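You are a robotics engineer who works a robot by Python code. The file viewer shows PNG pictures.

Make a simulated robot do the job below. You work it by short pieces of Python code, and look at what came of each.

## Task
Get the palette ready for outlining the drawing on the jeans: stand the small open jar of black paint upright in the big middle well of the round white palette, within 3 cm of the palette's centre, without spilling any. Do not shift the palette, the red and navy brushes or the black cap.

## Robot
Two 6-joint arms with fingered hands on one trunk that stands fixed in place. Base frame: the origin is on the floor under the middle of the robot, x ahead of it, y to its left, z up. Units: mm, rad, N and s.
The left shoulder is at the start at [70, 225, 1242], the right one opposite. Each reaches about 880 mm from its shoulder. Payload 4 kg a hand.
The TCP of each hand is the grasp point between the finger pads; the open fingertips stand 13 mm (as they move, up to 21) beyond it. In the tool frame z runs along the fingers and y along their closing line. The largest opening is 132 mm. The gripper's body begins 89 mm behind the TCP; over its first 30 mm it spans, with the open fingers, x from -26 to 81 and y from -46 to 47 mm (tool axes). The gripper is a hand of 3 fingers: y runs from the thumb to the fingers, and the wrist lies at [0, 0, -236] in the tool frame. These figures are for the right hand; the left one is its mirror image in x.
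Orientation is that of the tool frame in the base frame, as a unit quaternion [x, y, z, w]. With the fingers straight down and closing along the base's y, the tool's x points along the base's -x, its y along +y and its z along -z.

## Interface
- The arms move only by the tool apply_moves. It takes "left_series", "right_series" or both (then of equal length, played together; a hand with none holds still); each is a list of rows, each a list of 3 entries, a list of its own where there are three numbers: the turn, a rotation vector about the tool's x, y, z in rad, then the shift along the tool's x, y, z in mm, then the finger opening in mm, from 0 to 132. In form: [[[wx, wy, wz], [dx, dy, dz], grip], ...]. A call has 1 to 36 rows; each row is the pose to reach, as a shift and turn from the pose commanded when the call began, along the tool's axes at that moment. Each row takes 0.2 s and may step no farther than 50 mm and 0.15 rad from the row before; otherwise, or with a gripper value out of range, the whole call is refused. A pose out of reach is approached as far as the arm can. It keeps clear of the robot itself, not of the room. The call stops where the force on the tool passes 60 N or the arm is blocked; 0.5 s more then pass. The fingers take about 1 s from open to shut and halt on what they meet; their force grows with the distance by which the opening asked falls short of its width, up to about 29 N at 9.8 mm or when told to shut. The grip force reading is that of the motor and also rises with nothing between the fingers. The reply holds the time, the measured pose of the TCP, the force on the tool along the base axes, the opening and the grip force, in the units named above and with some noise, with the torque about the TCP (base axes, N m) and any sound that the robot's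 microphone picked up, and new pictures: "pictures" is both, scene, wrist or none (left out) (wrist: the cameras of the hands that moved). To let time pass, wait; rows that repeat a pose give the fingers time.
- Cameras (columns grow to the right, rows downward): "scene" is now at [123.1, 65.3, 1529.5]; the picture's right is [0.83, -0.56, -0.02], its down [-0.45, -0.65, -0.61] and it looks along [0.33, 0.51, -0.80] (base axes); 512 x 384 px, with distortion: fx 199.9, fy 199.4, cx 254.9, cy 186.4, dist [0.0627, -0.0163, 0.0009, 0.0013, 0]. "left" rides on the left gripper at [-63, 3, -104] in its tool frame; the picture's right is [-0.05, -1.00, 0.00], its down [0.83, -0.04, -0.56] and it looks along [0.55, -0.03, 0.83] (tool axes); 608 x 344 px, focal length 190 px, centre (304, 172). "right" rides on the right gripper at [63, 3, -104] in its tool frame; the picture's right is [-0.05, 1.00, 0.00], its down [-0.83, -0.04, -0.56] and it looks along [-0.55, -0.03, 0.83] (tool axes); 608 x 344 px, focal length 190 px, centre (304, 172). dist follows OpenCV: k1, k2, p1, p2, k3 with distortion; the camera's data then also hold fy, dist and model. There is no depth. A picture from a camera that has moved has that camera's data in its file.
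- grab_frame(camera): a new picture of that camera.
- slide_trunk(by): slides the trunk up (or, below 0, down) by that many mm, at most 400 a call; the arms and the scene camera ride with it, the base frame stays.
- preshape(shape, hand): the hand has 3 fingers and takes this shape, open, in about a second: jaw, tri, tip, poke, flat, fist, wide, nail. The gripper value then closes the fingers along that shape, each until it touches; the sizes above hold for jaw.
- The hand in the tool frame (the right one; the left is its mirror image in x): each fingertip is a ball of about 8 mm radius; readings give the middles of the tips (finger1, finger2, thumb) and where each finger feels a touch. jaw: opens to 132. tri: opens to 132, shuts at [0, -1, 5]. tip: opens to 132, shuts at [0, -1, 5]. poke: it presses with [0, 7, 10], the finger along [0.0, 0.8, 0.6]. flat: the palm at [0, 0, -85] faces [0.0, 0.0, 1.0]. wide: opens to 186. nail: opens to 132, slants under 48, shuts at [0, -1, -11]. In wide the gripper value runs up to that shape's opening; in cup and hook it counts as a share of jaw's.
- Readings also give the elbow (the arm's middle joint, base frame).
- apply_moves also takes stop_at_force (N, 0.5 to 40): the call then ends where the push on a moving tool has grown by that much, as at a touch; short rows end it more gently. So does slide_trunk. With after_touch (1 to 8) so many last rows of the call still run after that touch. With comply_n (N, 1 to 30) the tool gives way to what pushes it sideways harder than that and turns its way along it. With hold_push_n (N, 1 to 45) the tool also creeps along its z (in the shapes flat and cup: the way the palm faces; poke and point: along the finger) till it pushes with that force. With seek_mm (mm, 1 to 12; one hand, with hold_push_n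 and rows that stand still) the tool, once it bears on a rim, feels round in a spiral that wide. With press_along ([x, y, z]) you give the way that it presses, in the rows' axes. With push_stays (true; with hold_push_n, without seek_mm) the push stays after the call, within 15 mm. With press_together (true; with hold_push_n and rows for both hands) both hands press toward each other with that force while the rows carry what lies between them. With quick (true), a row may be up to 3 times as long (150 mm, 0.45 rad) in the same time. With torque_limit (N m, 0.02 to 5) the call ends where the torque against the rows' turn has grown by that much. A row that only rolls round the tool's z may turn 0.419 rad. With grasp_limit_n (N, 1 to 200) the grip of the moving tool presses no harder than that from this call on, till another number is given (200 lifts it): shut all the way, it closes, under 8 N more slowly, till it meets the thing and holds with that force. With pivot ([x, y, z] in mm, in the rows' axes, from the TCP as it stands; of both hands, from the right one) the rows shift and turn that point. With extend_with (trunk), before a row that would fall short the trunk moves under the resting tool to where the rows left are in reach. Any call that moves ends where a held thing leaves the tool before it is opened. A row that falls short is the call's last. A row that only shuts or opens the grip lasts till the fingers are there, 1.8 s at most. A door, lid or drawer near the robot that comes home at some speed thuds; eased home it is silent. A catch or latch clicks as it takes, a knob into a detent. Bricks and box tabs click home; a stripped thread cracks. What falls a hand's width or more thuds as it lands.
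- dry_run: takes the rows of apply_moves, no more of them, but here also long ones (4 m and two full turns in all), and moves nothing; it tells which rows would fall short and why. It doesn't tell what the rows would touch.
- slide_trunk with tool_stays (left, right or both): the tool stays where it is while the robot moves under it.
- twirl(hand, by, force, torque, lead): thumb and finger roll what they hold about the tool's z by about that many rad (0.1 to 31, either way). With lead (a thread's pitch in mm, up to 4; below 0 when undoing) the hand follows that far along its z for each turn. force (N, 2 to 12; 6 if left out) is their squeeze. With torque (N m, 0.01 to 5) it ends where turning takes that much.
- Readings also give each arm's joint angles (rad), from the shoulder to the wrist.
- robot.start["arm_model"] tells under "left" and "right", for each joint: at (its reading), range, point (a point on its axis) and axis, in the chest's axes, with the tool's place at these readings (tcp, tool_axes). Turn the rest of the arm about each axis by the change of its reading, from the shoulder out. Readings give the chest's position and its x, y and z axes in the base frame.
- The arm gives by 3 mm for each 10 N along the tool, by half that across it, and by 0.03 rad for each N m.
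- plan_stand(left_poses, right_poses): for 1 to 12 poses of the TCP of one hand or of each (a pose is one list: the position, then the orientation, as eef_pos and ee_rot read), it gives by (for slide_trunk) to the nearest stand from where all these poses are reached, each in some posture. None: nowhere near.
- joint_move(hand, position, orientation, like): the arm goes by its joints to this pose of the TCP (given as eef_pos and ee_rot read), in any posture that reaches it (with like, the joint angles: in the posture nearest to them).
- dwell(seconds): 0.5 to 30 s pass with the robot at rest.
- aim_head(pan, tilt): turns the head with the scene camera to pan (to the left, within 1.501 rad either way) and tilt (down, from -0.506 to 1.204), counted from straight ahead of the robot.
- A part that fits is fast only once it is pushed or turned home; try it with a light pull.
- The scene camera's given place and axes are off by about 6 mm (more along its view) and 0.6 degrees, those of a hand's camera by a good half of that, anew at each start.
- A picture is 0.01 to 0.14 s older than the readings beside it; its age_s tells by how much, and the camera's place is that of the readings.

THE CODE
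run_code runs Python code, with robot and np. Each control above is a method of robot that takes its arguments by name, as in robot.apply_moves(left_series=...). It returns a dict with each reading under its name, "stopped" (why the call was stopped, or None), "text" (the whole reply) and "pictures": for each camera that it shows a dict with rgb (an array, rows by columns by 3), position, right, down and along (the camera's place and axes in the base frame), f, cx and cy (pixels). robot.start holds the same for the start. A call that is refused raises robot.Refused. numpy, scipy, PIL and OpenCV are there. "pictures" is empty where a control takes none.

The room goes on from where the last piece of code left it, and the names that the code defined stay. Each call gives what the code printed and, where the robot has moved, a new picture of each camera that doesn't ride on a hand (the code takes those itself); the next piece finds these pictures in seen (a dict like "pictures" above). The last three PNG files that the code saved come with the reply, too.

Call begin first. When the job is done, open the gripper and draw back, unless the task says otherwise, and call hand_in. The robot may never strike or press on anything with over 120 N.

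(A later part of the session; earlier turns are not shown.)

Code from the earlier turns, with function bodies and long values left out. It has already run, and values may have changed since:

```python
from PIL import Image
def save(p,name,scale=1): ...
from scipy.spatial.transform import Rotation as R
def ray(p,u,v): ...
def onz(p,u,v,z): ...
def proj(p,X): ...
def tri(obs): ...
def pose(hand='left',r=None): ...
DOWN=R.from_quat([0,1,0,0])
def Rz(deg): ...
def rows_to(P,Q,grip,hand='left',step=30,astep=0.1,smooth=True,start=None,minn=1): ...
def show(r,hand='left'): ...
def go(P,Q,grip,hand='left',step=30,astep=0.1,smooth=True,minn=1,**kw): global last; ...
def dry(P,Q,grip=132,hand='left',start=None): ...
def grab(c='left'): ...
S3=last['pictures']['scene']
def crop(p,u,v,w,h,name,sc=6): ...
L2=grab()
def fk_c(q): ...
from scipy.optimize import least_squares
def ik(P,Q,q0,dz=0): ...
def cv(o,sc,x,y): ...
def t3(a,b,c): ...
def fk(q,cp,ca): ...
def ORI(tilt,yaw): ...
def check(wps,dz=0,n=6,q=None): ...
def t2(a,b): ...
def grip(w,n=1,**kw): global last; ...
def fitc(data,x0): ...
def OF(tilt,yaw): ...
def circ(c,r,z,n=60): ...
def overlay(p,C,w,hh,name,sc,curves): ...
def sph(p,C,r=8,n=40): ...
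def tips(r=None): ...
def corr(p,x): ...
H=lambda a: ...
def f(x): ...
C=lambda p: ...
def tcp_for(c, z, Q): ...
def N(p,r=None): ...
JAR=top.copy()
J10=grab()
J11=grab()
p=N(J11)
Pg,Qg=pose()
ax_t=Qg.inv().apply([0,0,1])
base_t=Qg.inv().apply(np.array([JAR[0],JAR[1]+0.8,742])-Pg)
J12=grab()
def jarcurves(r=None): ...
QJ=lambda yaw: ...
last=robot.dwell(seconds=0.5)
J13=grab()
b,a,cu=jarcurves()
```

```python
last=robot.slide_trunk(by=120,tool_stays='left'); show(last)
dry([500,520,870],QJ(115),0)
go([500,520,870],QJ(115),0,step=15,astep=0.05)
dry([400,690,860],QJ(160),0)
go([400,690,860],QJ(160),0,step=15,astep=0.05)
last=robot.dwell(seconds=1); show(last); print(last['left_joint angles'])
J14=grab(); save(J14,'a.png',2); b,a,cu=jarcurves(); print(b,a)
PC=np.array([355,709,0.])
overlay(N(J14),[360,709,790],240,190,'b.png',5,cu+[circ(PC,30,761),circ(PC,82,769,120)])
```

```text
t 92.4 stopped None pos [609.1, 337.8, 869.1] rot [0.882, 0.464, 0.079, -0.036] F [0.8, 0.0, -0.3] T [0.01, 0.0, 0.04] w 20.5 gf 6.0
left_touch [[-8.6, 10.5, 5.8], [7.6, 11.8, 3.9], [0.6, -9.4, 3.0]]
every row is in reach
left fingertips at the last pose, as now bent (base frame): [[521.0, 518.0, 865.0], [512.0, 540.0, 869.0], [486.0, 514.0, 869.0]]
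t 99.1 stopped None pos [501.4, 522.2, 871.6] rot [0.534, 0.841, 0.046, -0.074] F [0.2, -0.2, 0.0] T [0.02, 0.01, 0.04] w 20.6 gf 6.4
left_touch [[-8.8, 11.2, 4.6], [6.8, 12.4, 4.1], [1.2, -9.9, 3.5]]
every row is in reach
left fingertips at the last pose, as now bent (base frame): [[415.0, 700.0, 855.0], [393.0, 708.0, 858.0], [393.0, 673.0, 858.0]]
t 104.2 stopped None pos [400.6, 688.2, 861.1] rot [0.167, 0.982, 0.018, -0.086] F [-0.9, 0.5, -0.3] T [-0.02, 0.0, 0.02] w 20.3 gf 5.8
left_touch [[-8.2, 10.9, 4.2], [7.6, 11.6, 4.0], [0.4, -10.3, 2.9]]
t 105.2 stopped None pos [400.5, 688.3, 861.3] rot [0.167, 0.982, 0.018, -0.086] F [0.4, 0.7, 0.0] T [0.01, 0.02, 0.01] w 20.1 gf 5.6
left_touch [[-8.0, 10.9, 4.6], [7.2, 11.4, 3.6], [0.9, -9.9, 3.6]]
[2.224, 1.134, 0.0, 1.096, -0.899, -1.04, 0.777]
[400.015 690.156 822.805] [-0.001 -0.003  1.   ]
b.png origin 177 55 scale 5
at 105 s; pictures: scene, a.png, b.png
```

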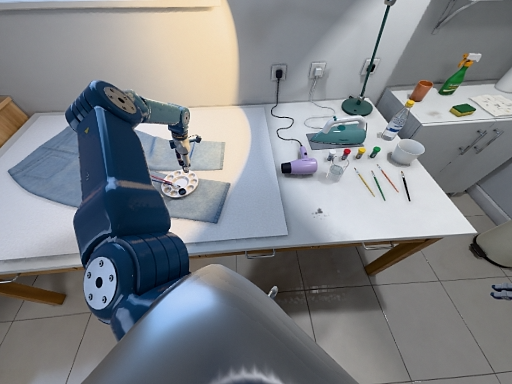

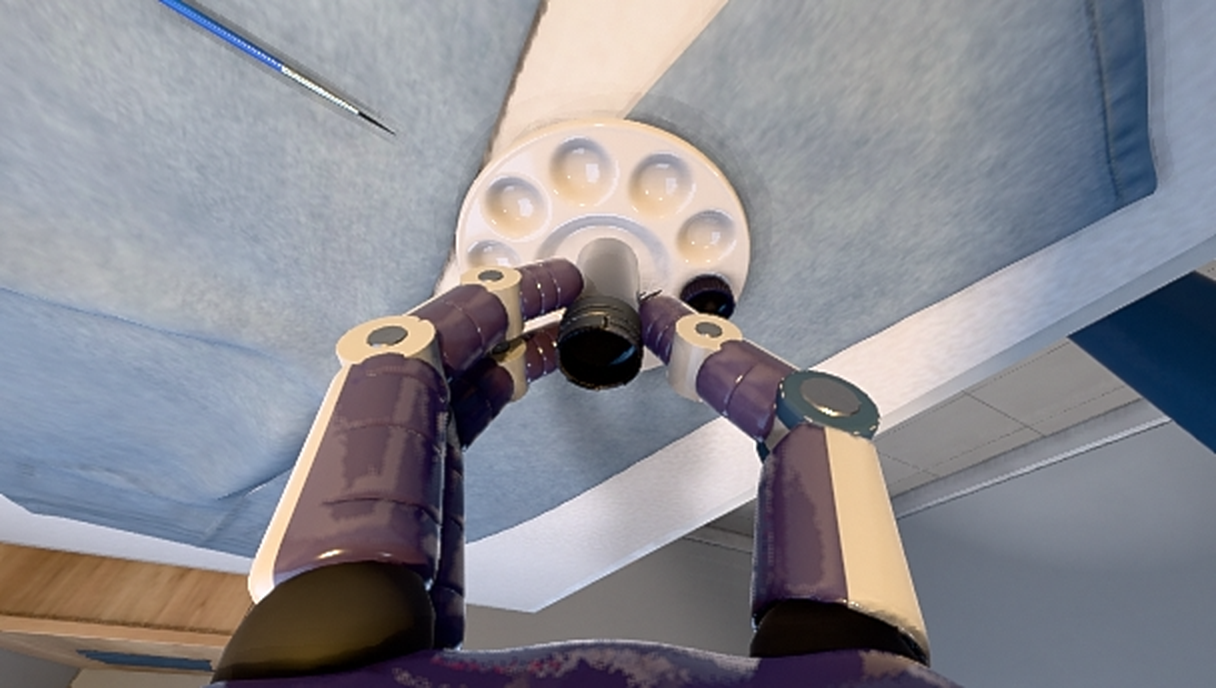

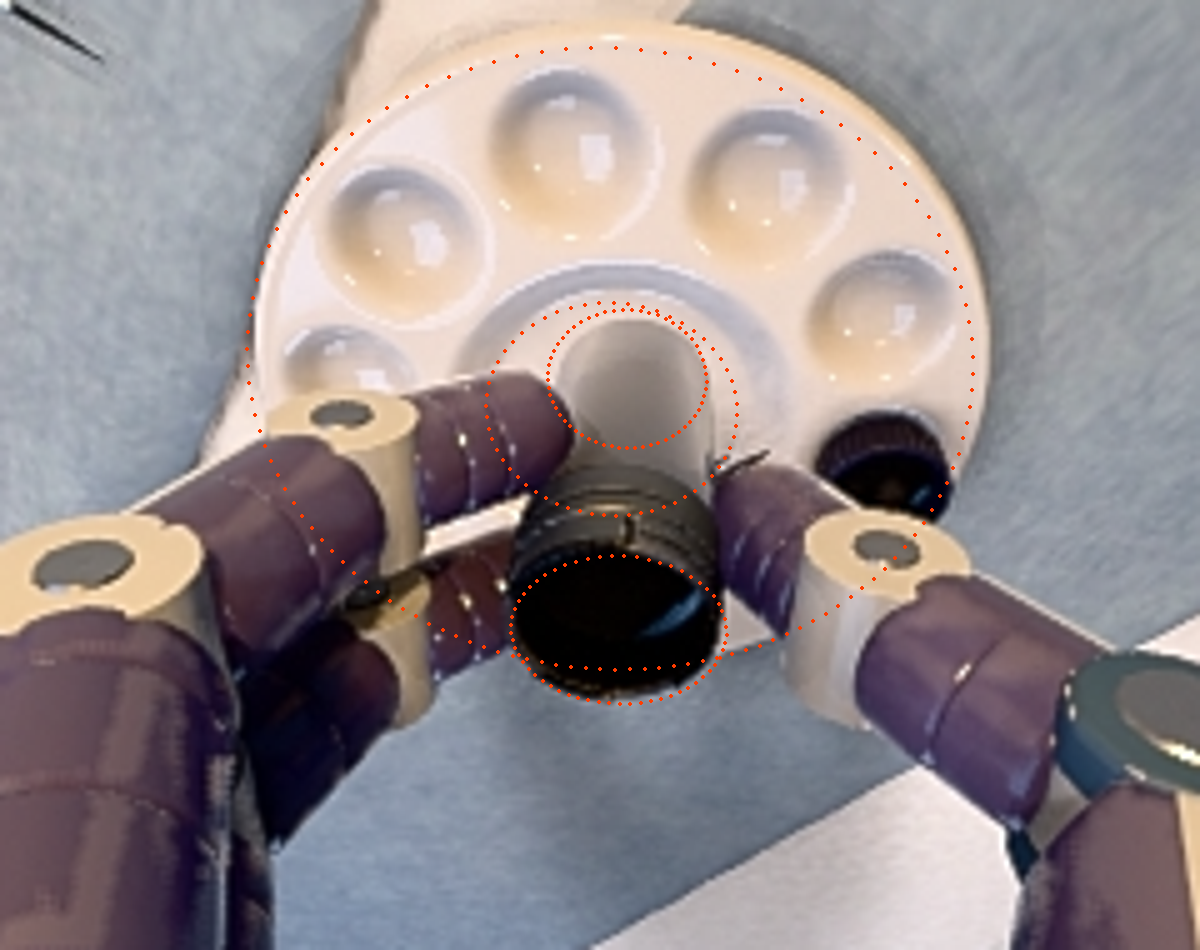

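```python
ims=[]
for p_ in [J10,J12,J13,J14]:
    im=Image.fromarray(p_['rgb']).crop((272,110,334,204)); im=Image.fromarray((255*(np.array(im)/255.)**0.7).astype(np.uint8)).resize((62*6,94*6),Image.BICUBIC); ims.append(np.array(im))
Image.fromarray(np.hstack(ims)).save('a.png')
S6=grab('scene'); u,v=proj(S6,[345,720,765])[0]; crop(S6,u,v,70,50,'b.png',12)
u,v=proj(S3,[345,720,765])[0]; crop(S3,u,v,70,50,'c.png',12)
p=N(J14)
print(fitc([(p,(177,55),5,[(257,320),(990,340),(620,30),(850,90),(350,125),(965,470)])],[355,709,768,82]))
for z in [766,769]:
    pts=np.array([onz(p,*cv((177,55),5,*uv),z)[:2] for uv in [(257,320),(990,340),(620,30),(850,90),(350,125),(965,470)]])
    o=least_squares(lambda x:np.linalg.norm(pts-x[:2],axis=1)-x[2],[355,709,82]); print(z,o.x,o.fun)
print('navy tip',onz(p,*cv((177,55),5,770,451),771))
```

```text
b.png origin 141 158 scale 12
c.png origin 143 162 scale 12
(array([476.781, 664.055, 952.902,   0.   ]), np.float64(4.440835395871103e-07))
766 [355.399 705.79   83.518] [-0.019 -0.383 -0.746  0.777  0.251  0.12 ]
769 [357.347 705.12   82.177] [-0.019 -0.377 -0.734  0.765  0.247  0.118]
navy tip [342.756 673.863 771.   ]
at 105 s; pictures: a.png, b.png, c.png
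```

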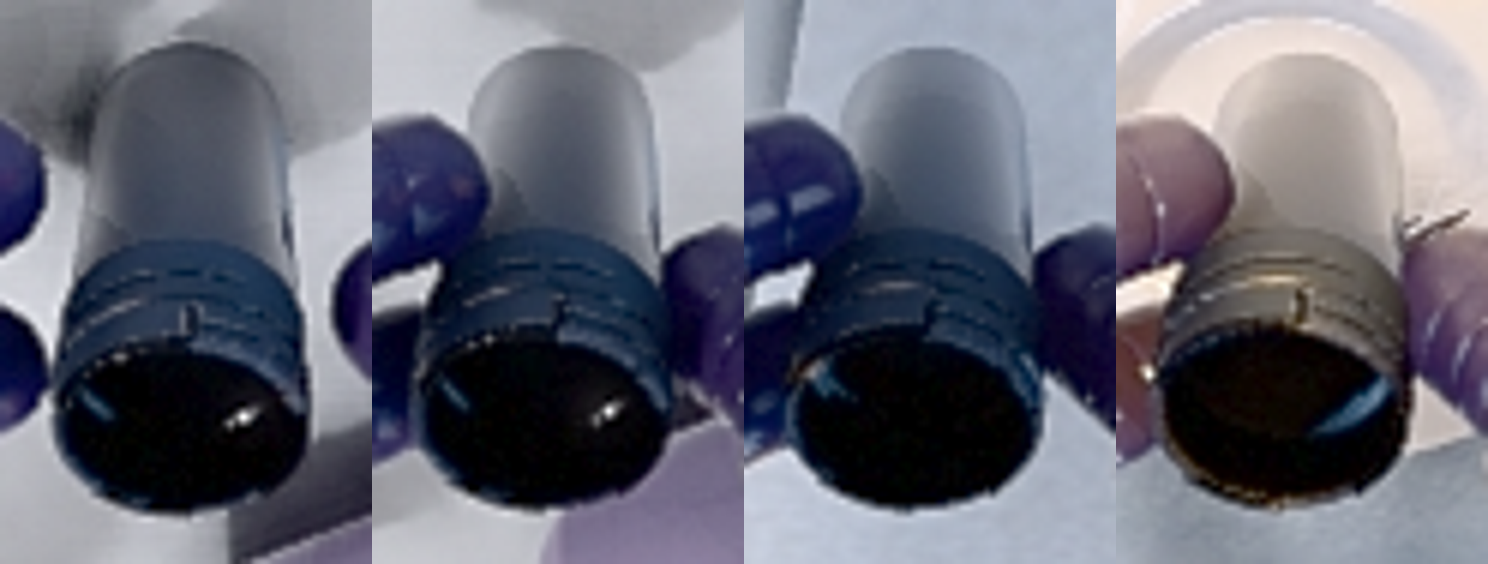

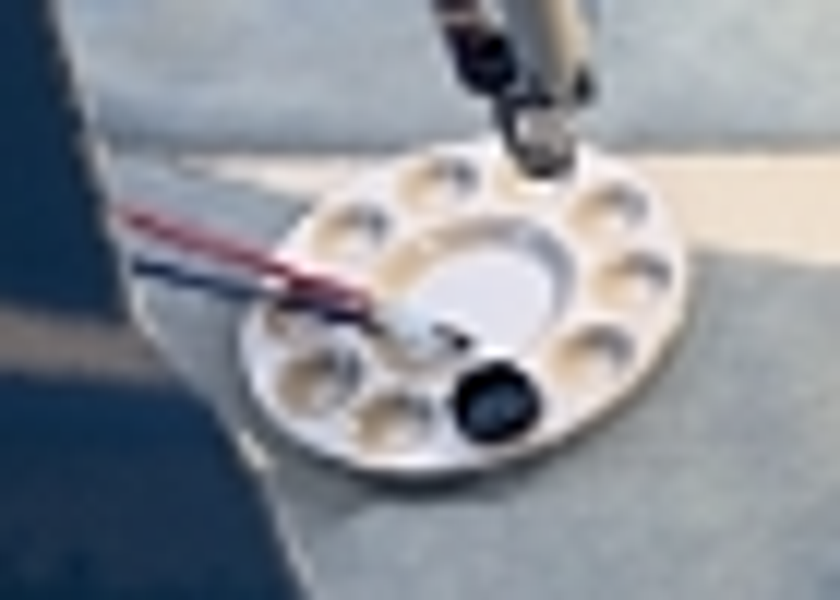

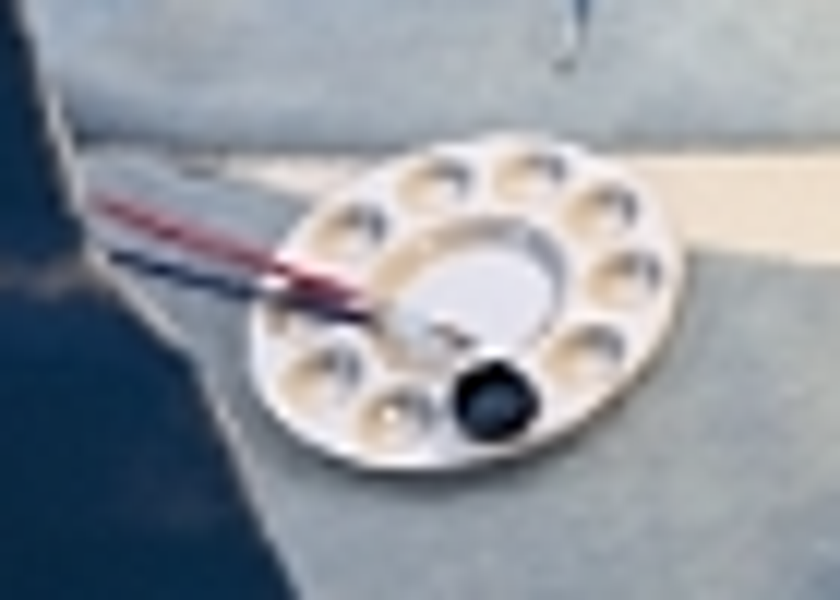

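```python
rot=R.from_euler('y',2.8,degrees=True)
piv=np.array([0,1.3,4.0])
ax0,base0=ax_t.copy(),base_t.copy()
ax_t=rot.apply(ax0); base_t=piv+rot.apply(base0-piv); print(ax_t,base_t)
Qp=QJ(160)*rot.inv(); print(Qp.apply(ax_t))
TG=np.array([364.3,708.8])
def tcp_base(xy,z,Q): return np.array([xy[0],xy[1],z])-Q.apply(base_t)
print(ik(tcp_base(TG,800,Qp),Qp,last['left_joint angles']))
go(tcp_base(TG,810,Qp),Qp,0,step=6,astep=0.02)
go(tcp_base(TG,786,Qp),Qp,0,step=4,stop_at_force=2)
last=robot.dwell(seconds=1); show(last); print(last['left_mean force'])
J15=grab(); b,a,cu=jarcurves(); print(b,a); PC=np.array([356.5,706.5,0])
overlay(N(J15),[360,709,780],240,200,'b.png',5,cu+[circ(PC,30,760),circ(PC,82.5,768,120),circ(b,12.5,760,20)])
S7=grab('scene'); u,v=proj(S7,[345,720,775])[0]; crop(S7,u,v,70,50,'c.png',12)
```

```text
[ 0.126  0.004 -0.992] [-4.008  1.335 38.335]
[0. 0. 1.]
(array([ 2.311,  1.293,  0.   ,  1.112, -1.028, -1.015,  0.739]), np.float64(2.916602131065534e-13), np.float64(30.311471401486376))
t 108.5 stopped None pos [364.2, 706.1, 848.7] rot [0.167, 0.984, 0.01, -0.068] F [-0.2, -0.5, 0.0] T [0.01, -0.02, -0.01] w 20.1 gf 5.8
left_touch [[-9.0, 10.8, 4.7], [7.6, 12.0, 3.7], [1.0, -10.2, 2.7]]
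t 110.8 stopped None pos [362.8, 708.8, 824.0] rot [0.172, 0.983, 0.012, -0.059] F [0.2, 0.3, 0.9] T [-0.01, 0.01, -0.01] w 19.6 gf 6.2
left_touch [[-8.2, 10.2, 4.7], [6.9, 10.4, 4.7], [1.6, -10.2, 3.5]]
t 111.8 stopped None pos [363.3, 708.7, 824.2] rot [0.172, 0.983, 0.012, -0.058] F [0.2, 0.1, 0.0] T [0.0, -0.01, -0.03] w 19.6 gf 6.1
left_touch [[-7.9, 10.0, 5.1], [7.3, 10.8, 4.0], [0.9, -10.1, 4.3]]
[-0.06, 0.07, -0.36]
[363.282 710.276 785.665] [-0.008  0.003  1.   ]
b.png origin 185 33 scale 5
c.png origin 140 157 scale 12
at 112 s; pictures: scene, b.png, c.png
```

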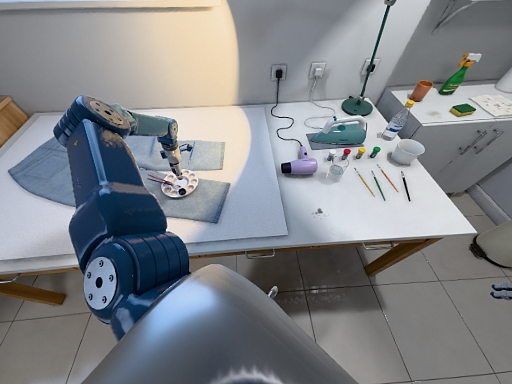

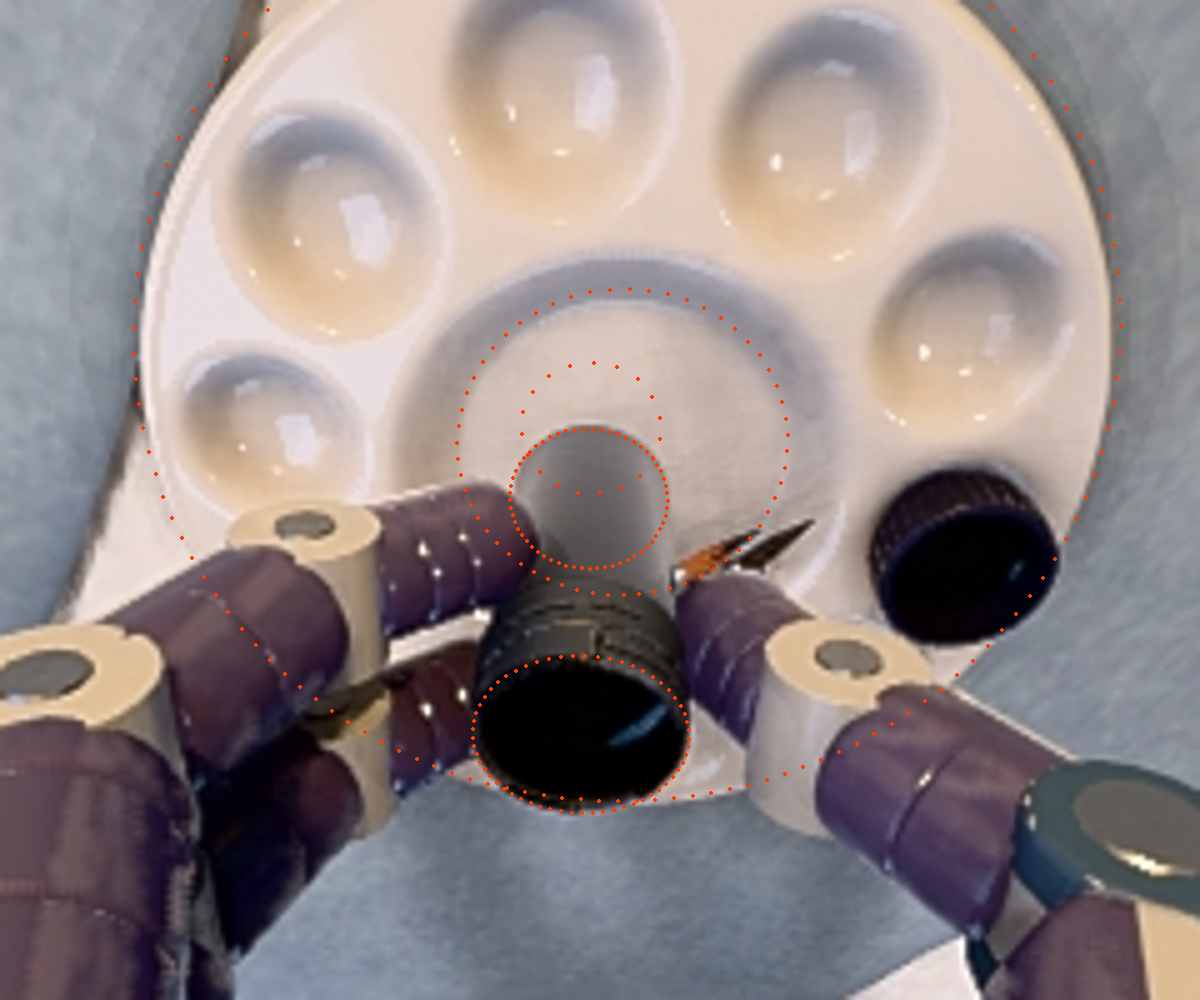

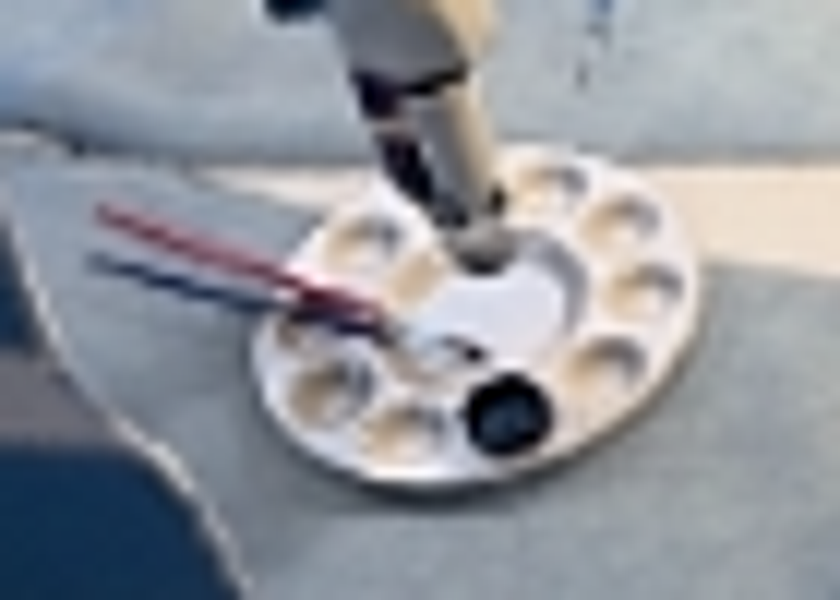

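```python
P,Q=pose(); dn=Q.inv().apply([0,0,-1])
rows=[[[0,0,0],(dn*z).tolist(),0] for z in np.linspace(0,19,11)[1:]]
last=robot.apply_moves(left_series=rows,stop_at_force=2); show(last); print(jarcurves()[0])
if not last['stopped']:
    rows=[[[0,0,0],(dn*z).tolist(),0] for z in np.arange(1,27)*0.6]
    last=robot.apply_moves(left_series=rows,stop_at_force=1.8); show(last)
last=robot.dwell(seconds=1); show(last); print(last['left_mean force'])
J16=grab(); b,a,cu=jarcurves(); print(b,a)
overlay(N(J16),[360,709,770],240,200,'b.png',5,cu+[circ(PC,30,760),circ(PC,82.5,768,120)])
S8=grab('scene'); u,v=proj(S8,[345,720,775])[0]; crop(S8,u,v,70,50,'c.png',12)
```

```text
t 114.2 stopped None pos [363.6, 709.0, 806.6] rot [0.172, 0.983, 0.012, -0.059] F [-0.6, -0.2, -1.7] T [-0.04, -0.02, -0.01] w 19.6 gf 5.8
left_touch [[-7.8, 9.6, 5.1], [7.0, 11.3, 3.8], [1.7, -9.9, 4.7]]
[363.506 710.589 768.066]
t 118.8 stopped stopped in row 20 (left hand): the force on the tool changed by as much as was asked; the commanded pose now lies on the row's line, as far along as the tool got pos [365.2, 708.5, 794.9] rot [0.172, 0.983, 0.011, -0.059] F [-0.3, 0.6, 1.2] T [0.0, 0.03, 0.0] w 18.4 gf 5.9
left_touch [[-8.6, 10.8, 4.8], [7.4, 12.2, 4.4], [0.9, -8.8, 3.4]]
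t 119.8 stopped None pos [365.1, 708.6, 794.8] rot [0.172, 0.983, 0.011, -0.059] F [-1.0, -0.5, 1.7] T [0.03, 0.01, 0.01] w 19.4 gf 6.2
left_touch [[-8.0, 11.4, 5.1], [7.3, 11.9, 4.7], [0.6, -10.9, 3.4]]
[0.2, -0.03, 1.39]
[364.993 710.113 756.263] [-0.005  0.004  1.   ]
b.png origin 186 48 scale 5
c.png origin 140 157 scale 12
at 120 s; pictures: scene, b.png, c.png
```

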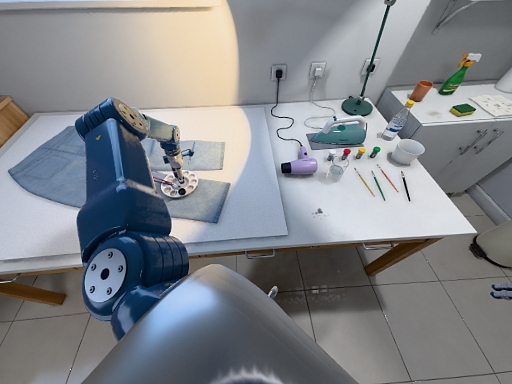

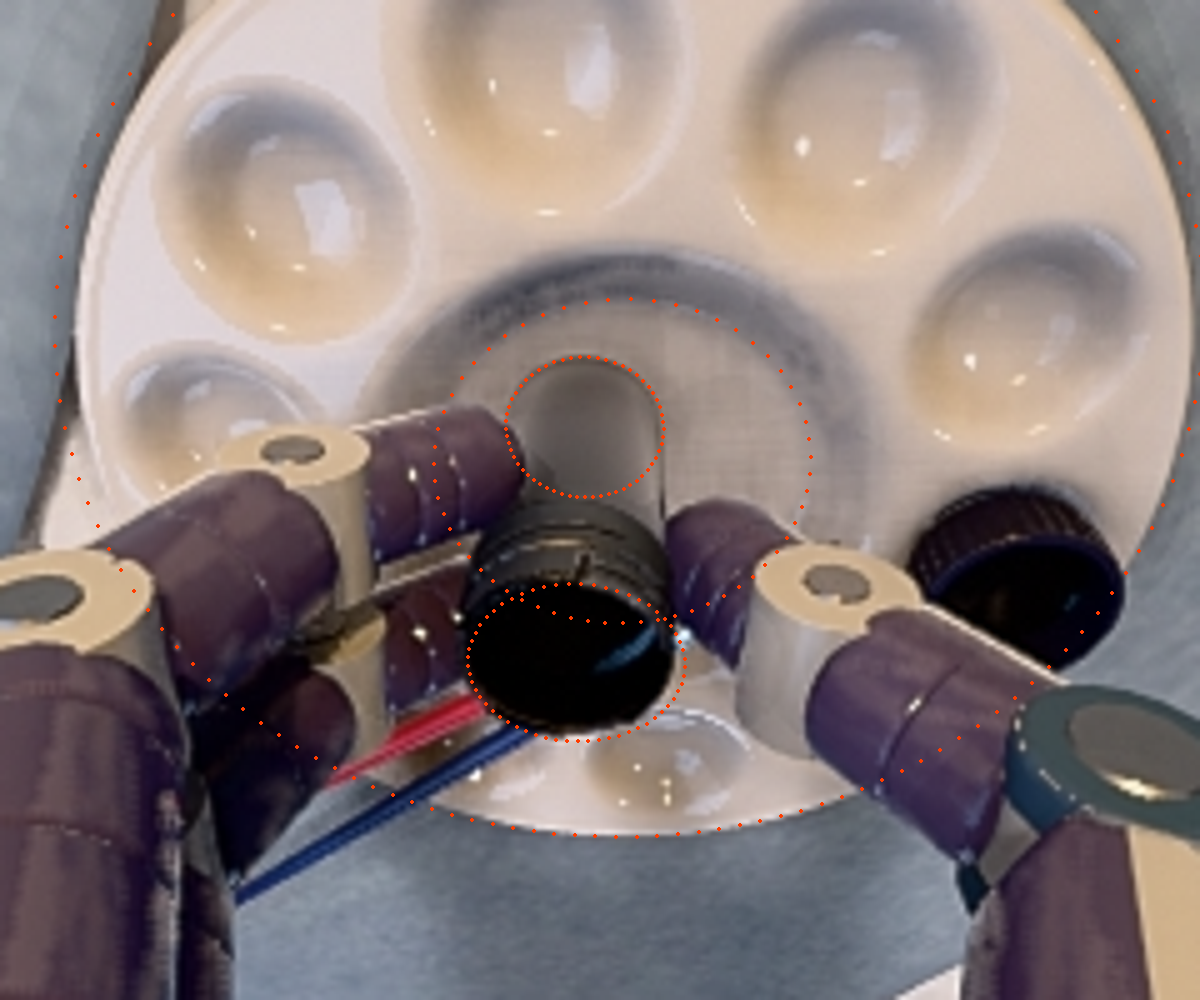

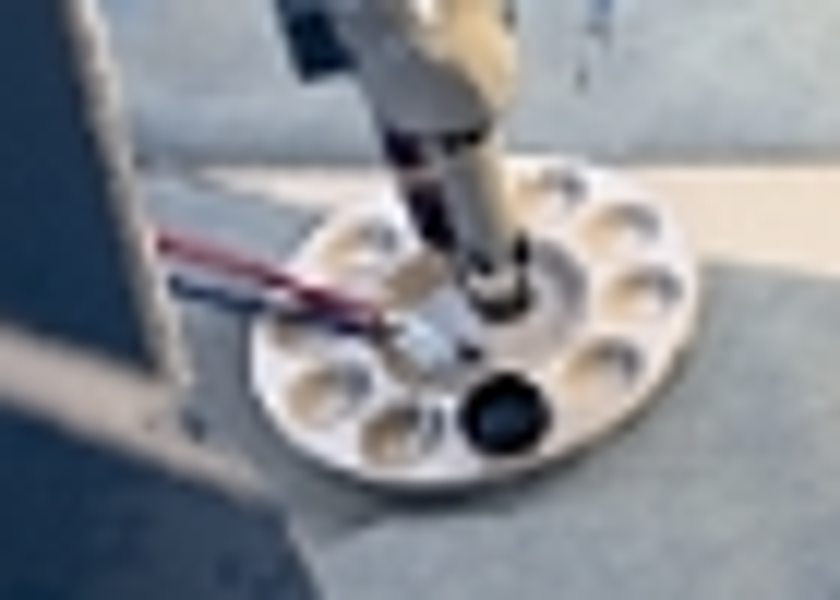

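```python
last=robot.apply_moves(left_series=[[[0,0,0],[0,0,0],w] for w in [16,19,22,25,28,31,34,37,40,44,44]]); show(last)
last=robot.dwell(seconds=1); show(last); print(last['left_mean force'],last['left_fingertips'])
J17=grab(); crop(J17,306,148,240,200,'b.png',5)
```

```text
t 122.7 stopped None pos [365.1, 708.6, 794.5] rot [0.172, 0.983, 0.011, -0.059] F [0.2, -0.7, -0.3] T [0.0, 0.0, 0.0] w 42.8 gf 0.0
t 123.7 stopped None pos [365.1, 708.6, 794.5] rot [0.172, 0.983, 0.011, -0.059] F [0.1, 0.8, -0.2] T [0.0, -0.01, 0.01] w 42.8 gf 0.1
[-0.01, -0.4, -0.08] [[-12.5, 30.5, 4.8], [12.3, 29.4, 6.2], [-0.4, -31.3, 4.0]]
b.png origin 186 48 scale 5
at 124 s; pictures: scene, b.png
```

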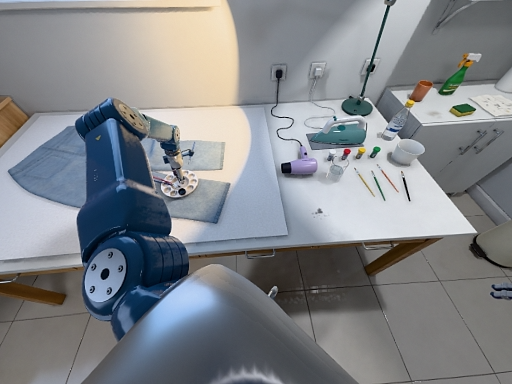

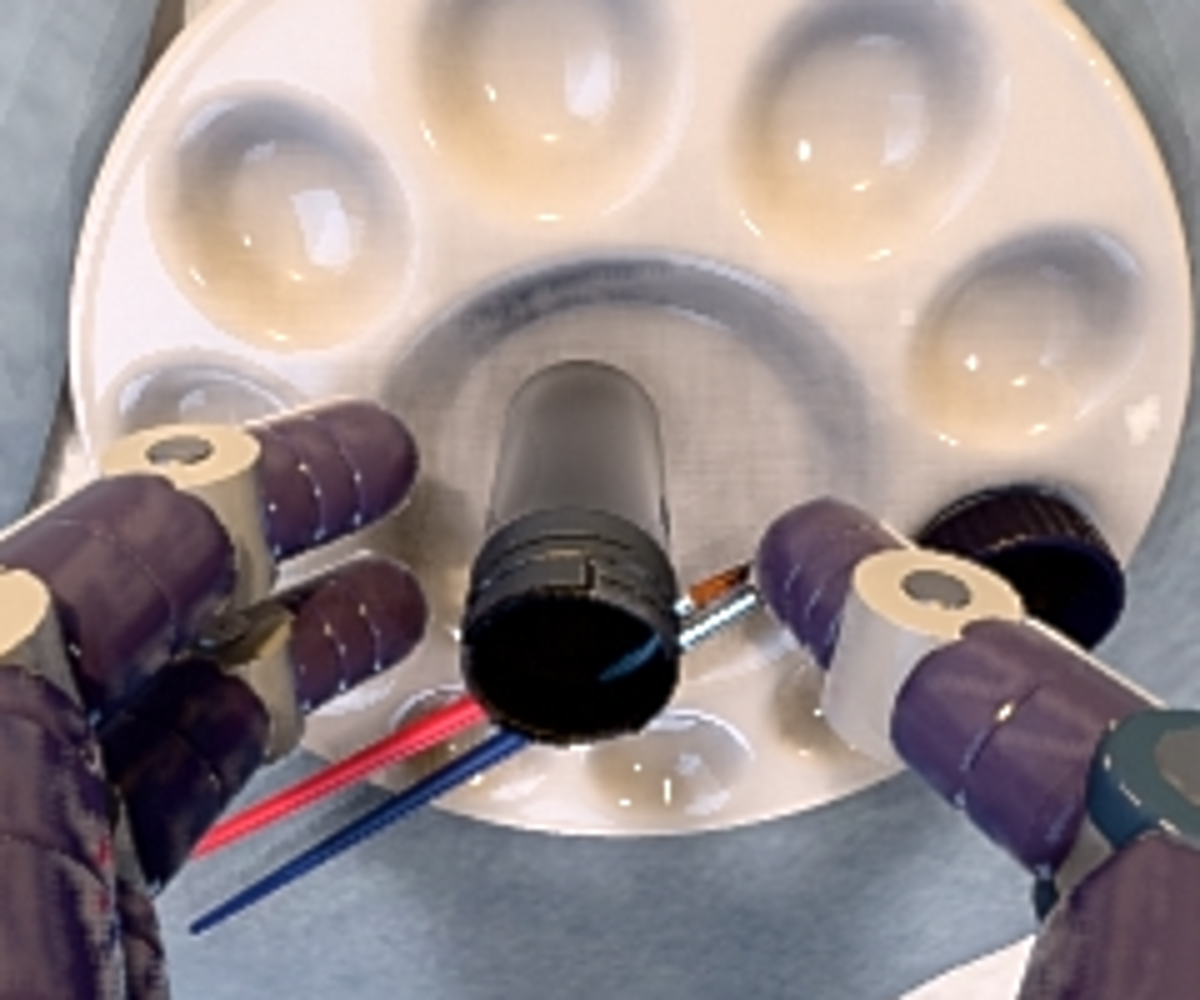

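```python
P,Q=pose()
go(P+[0,0,50],Q,48,step=5,stop_at_force=2)
go([385,705,870],Q,60,step=10)
go([420,701.5,870],DOWN,132,step=15,astep=0.05); last=robot.dwell(seconds=2); show(last)
E1=grab()
u,v=proj(L2,[362,710,760])[0]; crop(L2,u,v,220,160,'a.png',5)
u,v=proj(E1,[362,710,760])[0]; crop(E1,u,v,220,160,'b.png',5)
```

```text
t 127.4 stopped None pos [364.2, 709.2, 844.2] rot [0.172, 0.983, 0.012, -0.058] F [-0.7, -0.1, -0.2] T [-0.02, 0.02, 0.01] w 46.8 gf 0.1
t 128.9 stopped None pos [385.1, 703.3, 870.3] rot [0.173, 0.983, 0.012, -0.058] F [0.4, 0.0, 0.1] T [-0.01, 0.02, 0.0] w 59.5 gf 0.0
t 131.7 stopped None pos [419.7, 701.7, 870.1] rot [-0.001, 1.0, 0.0, 0.0] F [0.2, 0.2, 0.3] T [0.03, 0.0, -0.04] w 131.6 gf 0.1
t 133.7 stopped None pos [419.6, 701.8, 870.1] rot [-0.001, 1.0, 0.0, 0.0] F [0.6, 0.0, -0.1] T [-0.02, -0.01, 0.0] w 131.6 gf 0.1
a.png origin 185 78 scale 5
b.png origin 185 77 scale 5
at 134 s; pictures: scene, a.png, b.png
```

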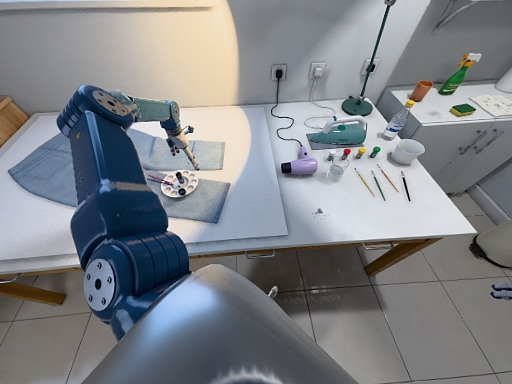

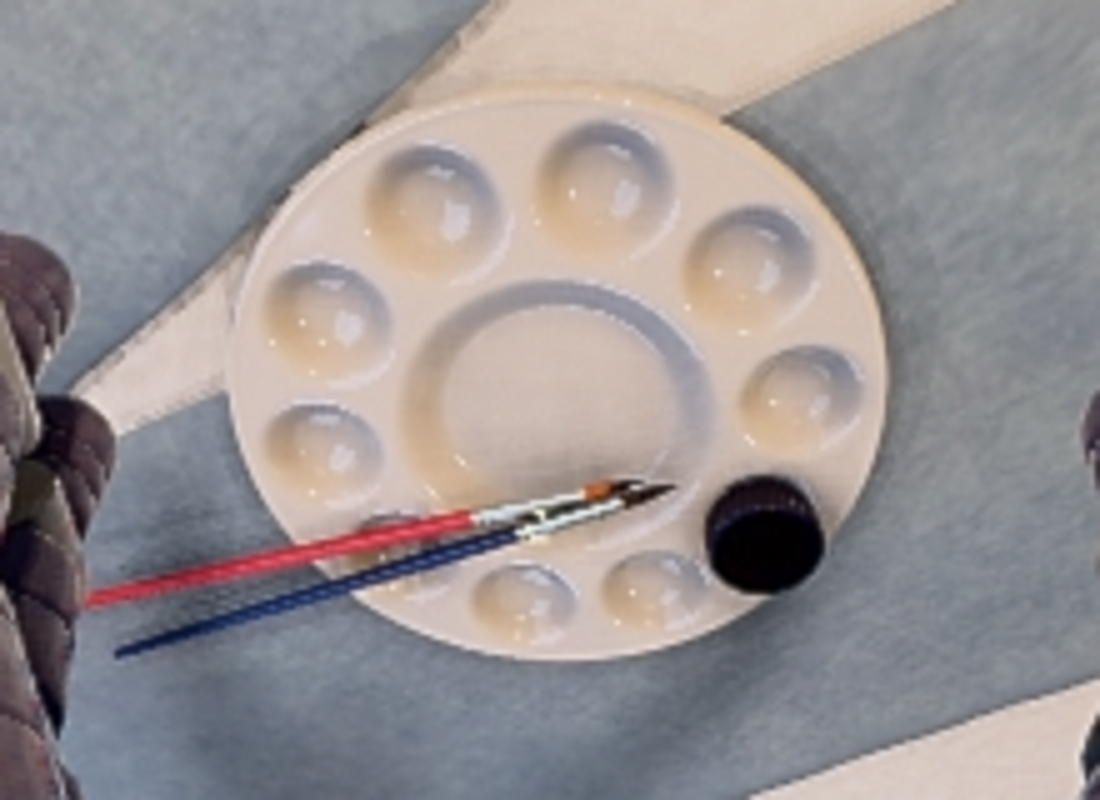

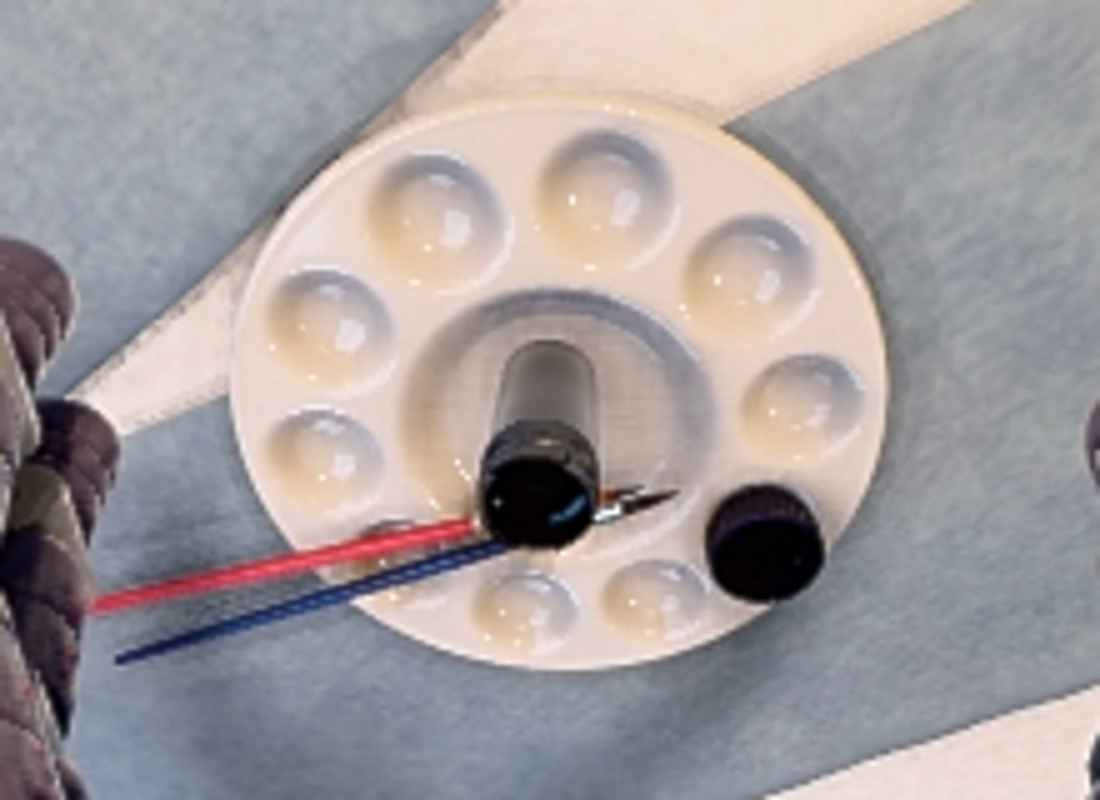

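```python
p=N(E1); oe=(185,77)
pts=np.array([onz(p,*cv(oe,5,*uv),765)[:2] for uv in [(231,370),(887,390),(560,669),(800,188),(300,198),(330,588)]])
o=least_squares(lambda x:np.linalg.norm(pts-x[:2],axis=1)-x[2],[355,709,82]); print('palette',o.x)
jt=onz(p,*cv(oe,5,537,501),756+54.5); jb=onz(p,*cv(oe,5,550,340),756); print('jar top',jt,'base edge',jb,'offset',np.linalg.norm(jt[:2]-o.x[:2]))
go([480,680,970],DOWN,132,step=20)
last=robot.dwell(seconds=3); show(last)
E2=grab(); save(E2,'a.png',2)
E3=grab('scene'); crop(E3,280,180,300,130,'b.png',4); crop(S3,280,183,300,130,'c.png',4)
```

```text
palette [353.712 707.555  83.614]
jar top [365.605 711.264 810.5  ] base edge [376.715 711.045 756.   ] offset 12.458422285477265
t 136.1 stopped None pos [478.1, 679.5, 970.9] rot [0.001, 1.0, 0.0, -0.001] F [-0.3, 0.4, 0.2] T [-0.01, -0.01, 0.01] w 131.6 gf 0.0
t 139.1 stopped None pos [478.7, 679.5, 971.1] rot [0.0, 1.0, 0.0, -0.001] F [-0.5, -0.3, -0.1] T [0.0, -0.02, 0.01] w 131.6 gf 0.0
b.png origin 130 115 scale 4
c.png origin 130 118 scale 4
at 139 s; pictures: scene, a.png, b.png, c.png
```

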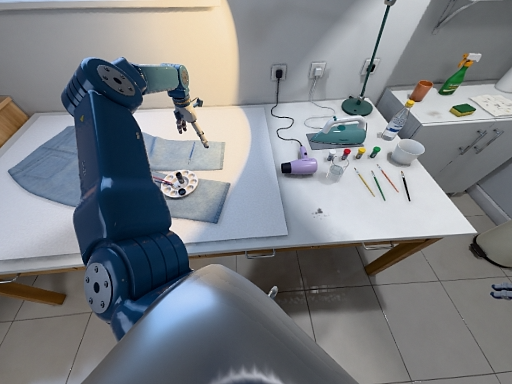

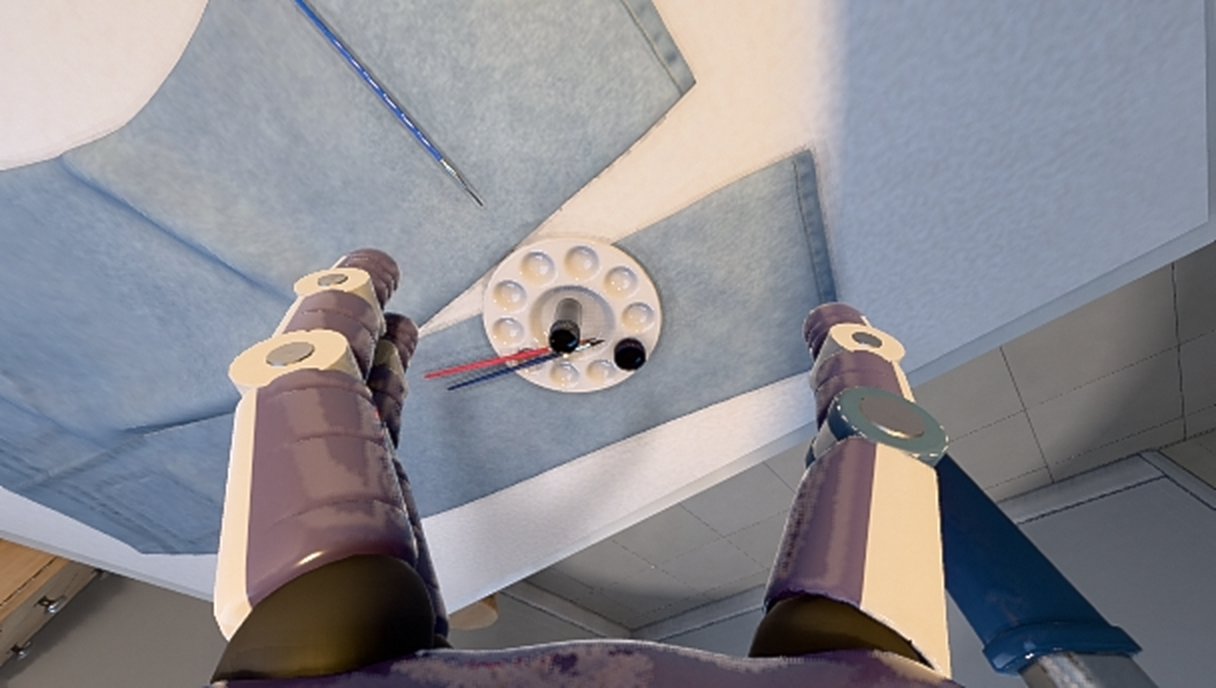

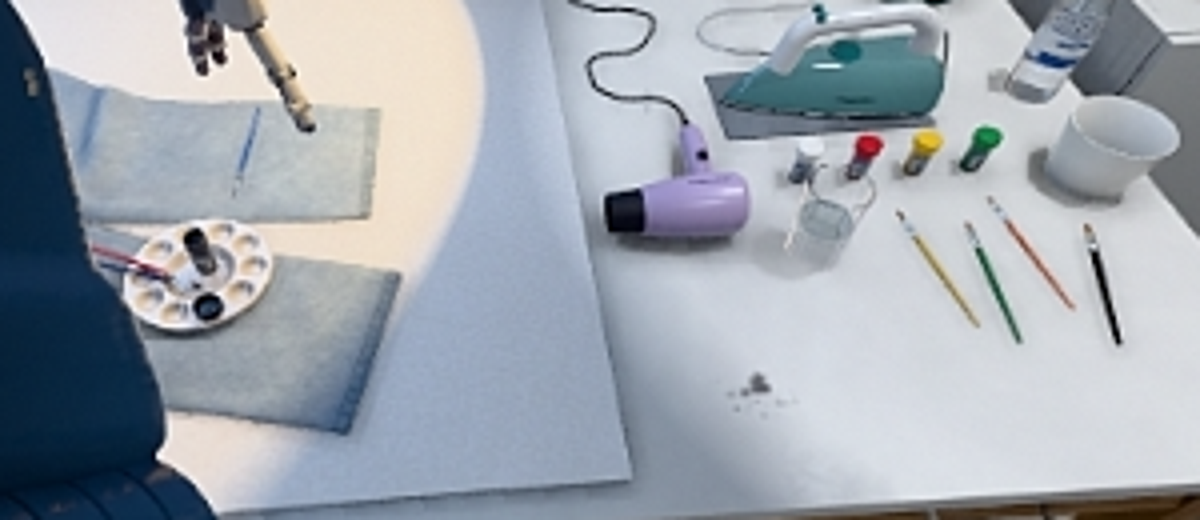

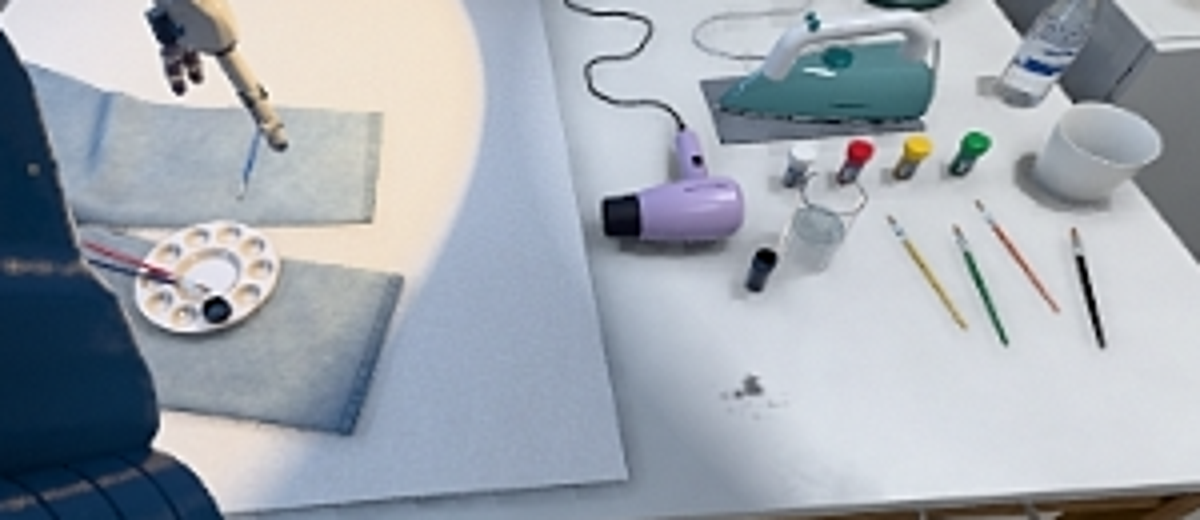

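Request:
hand_in()

```text
Handed in.
```

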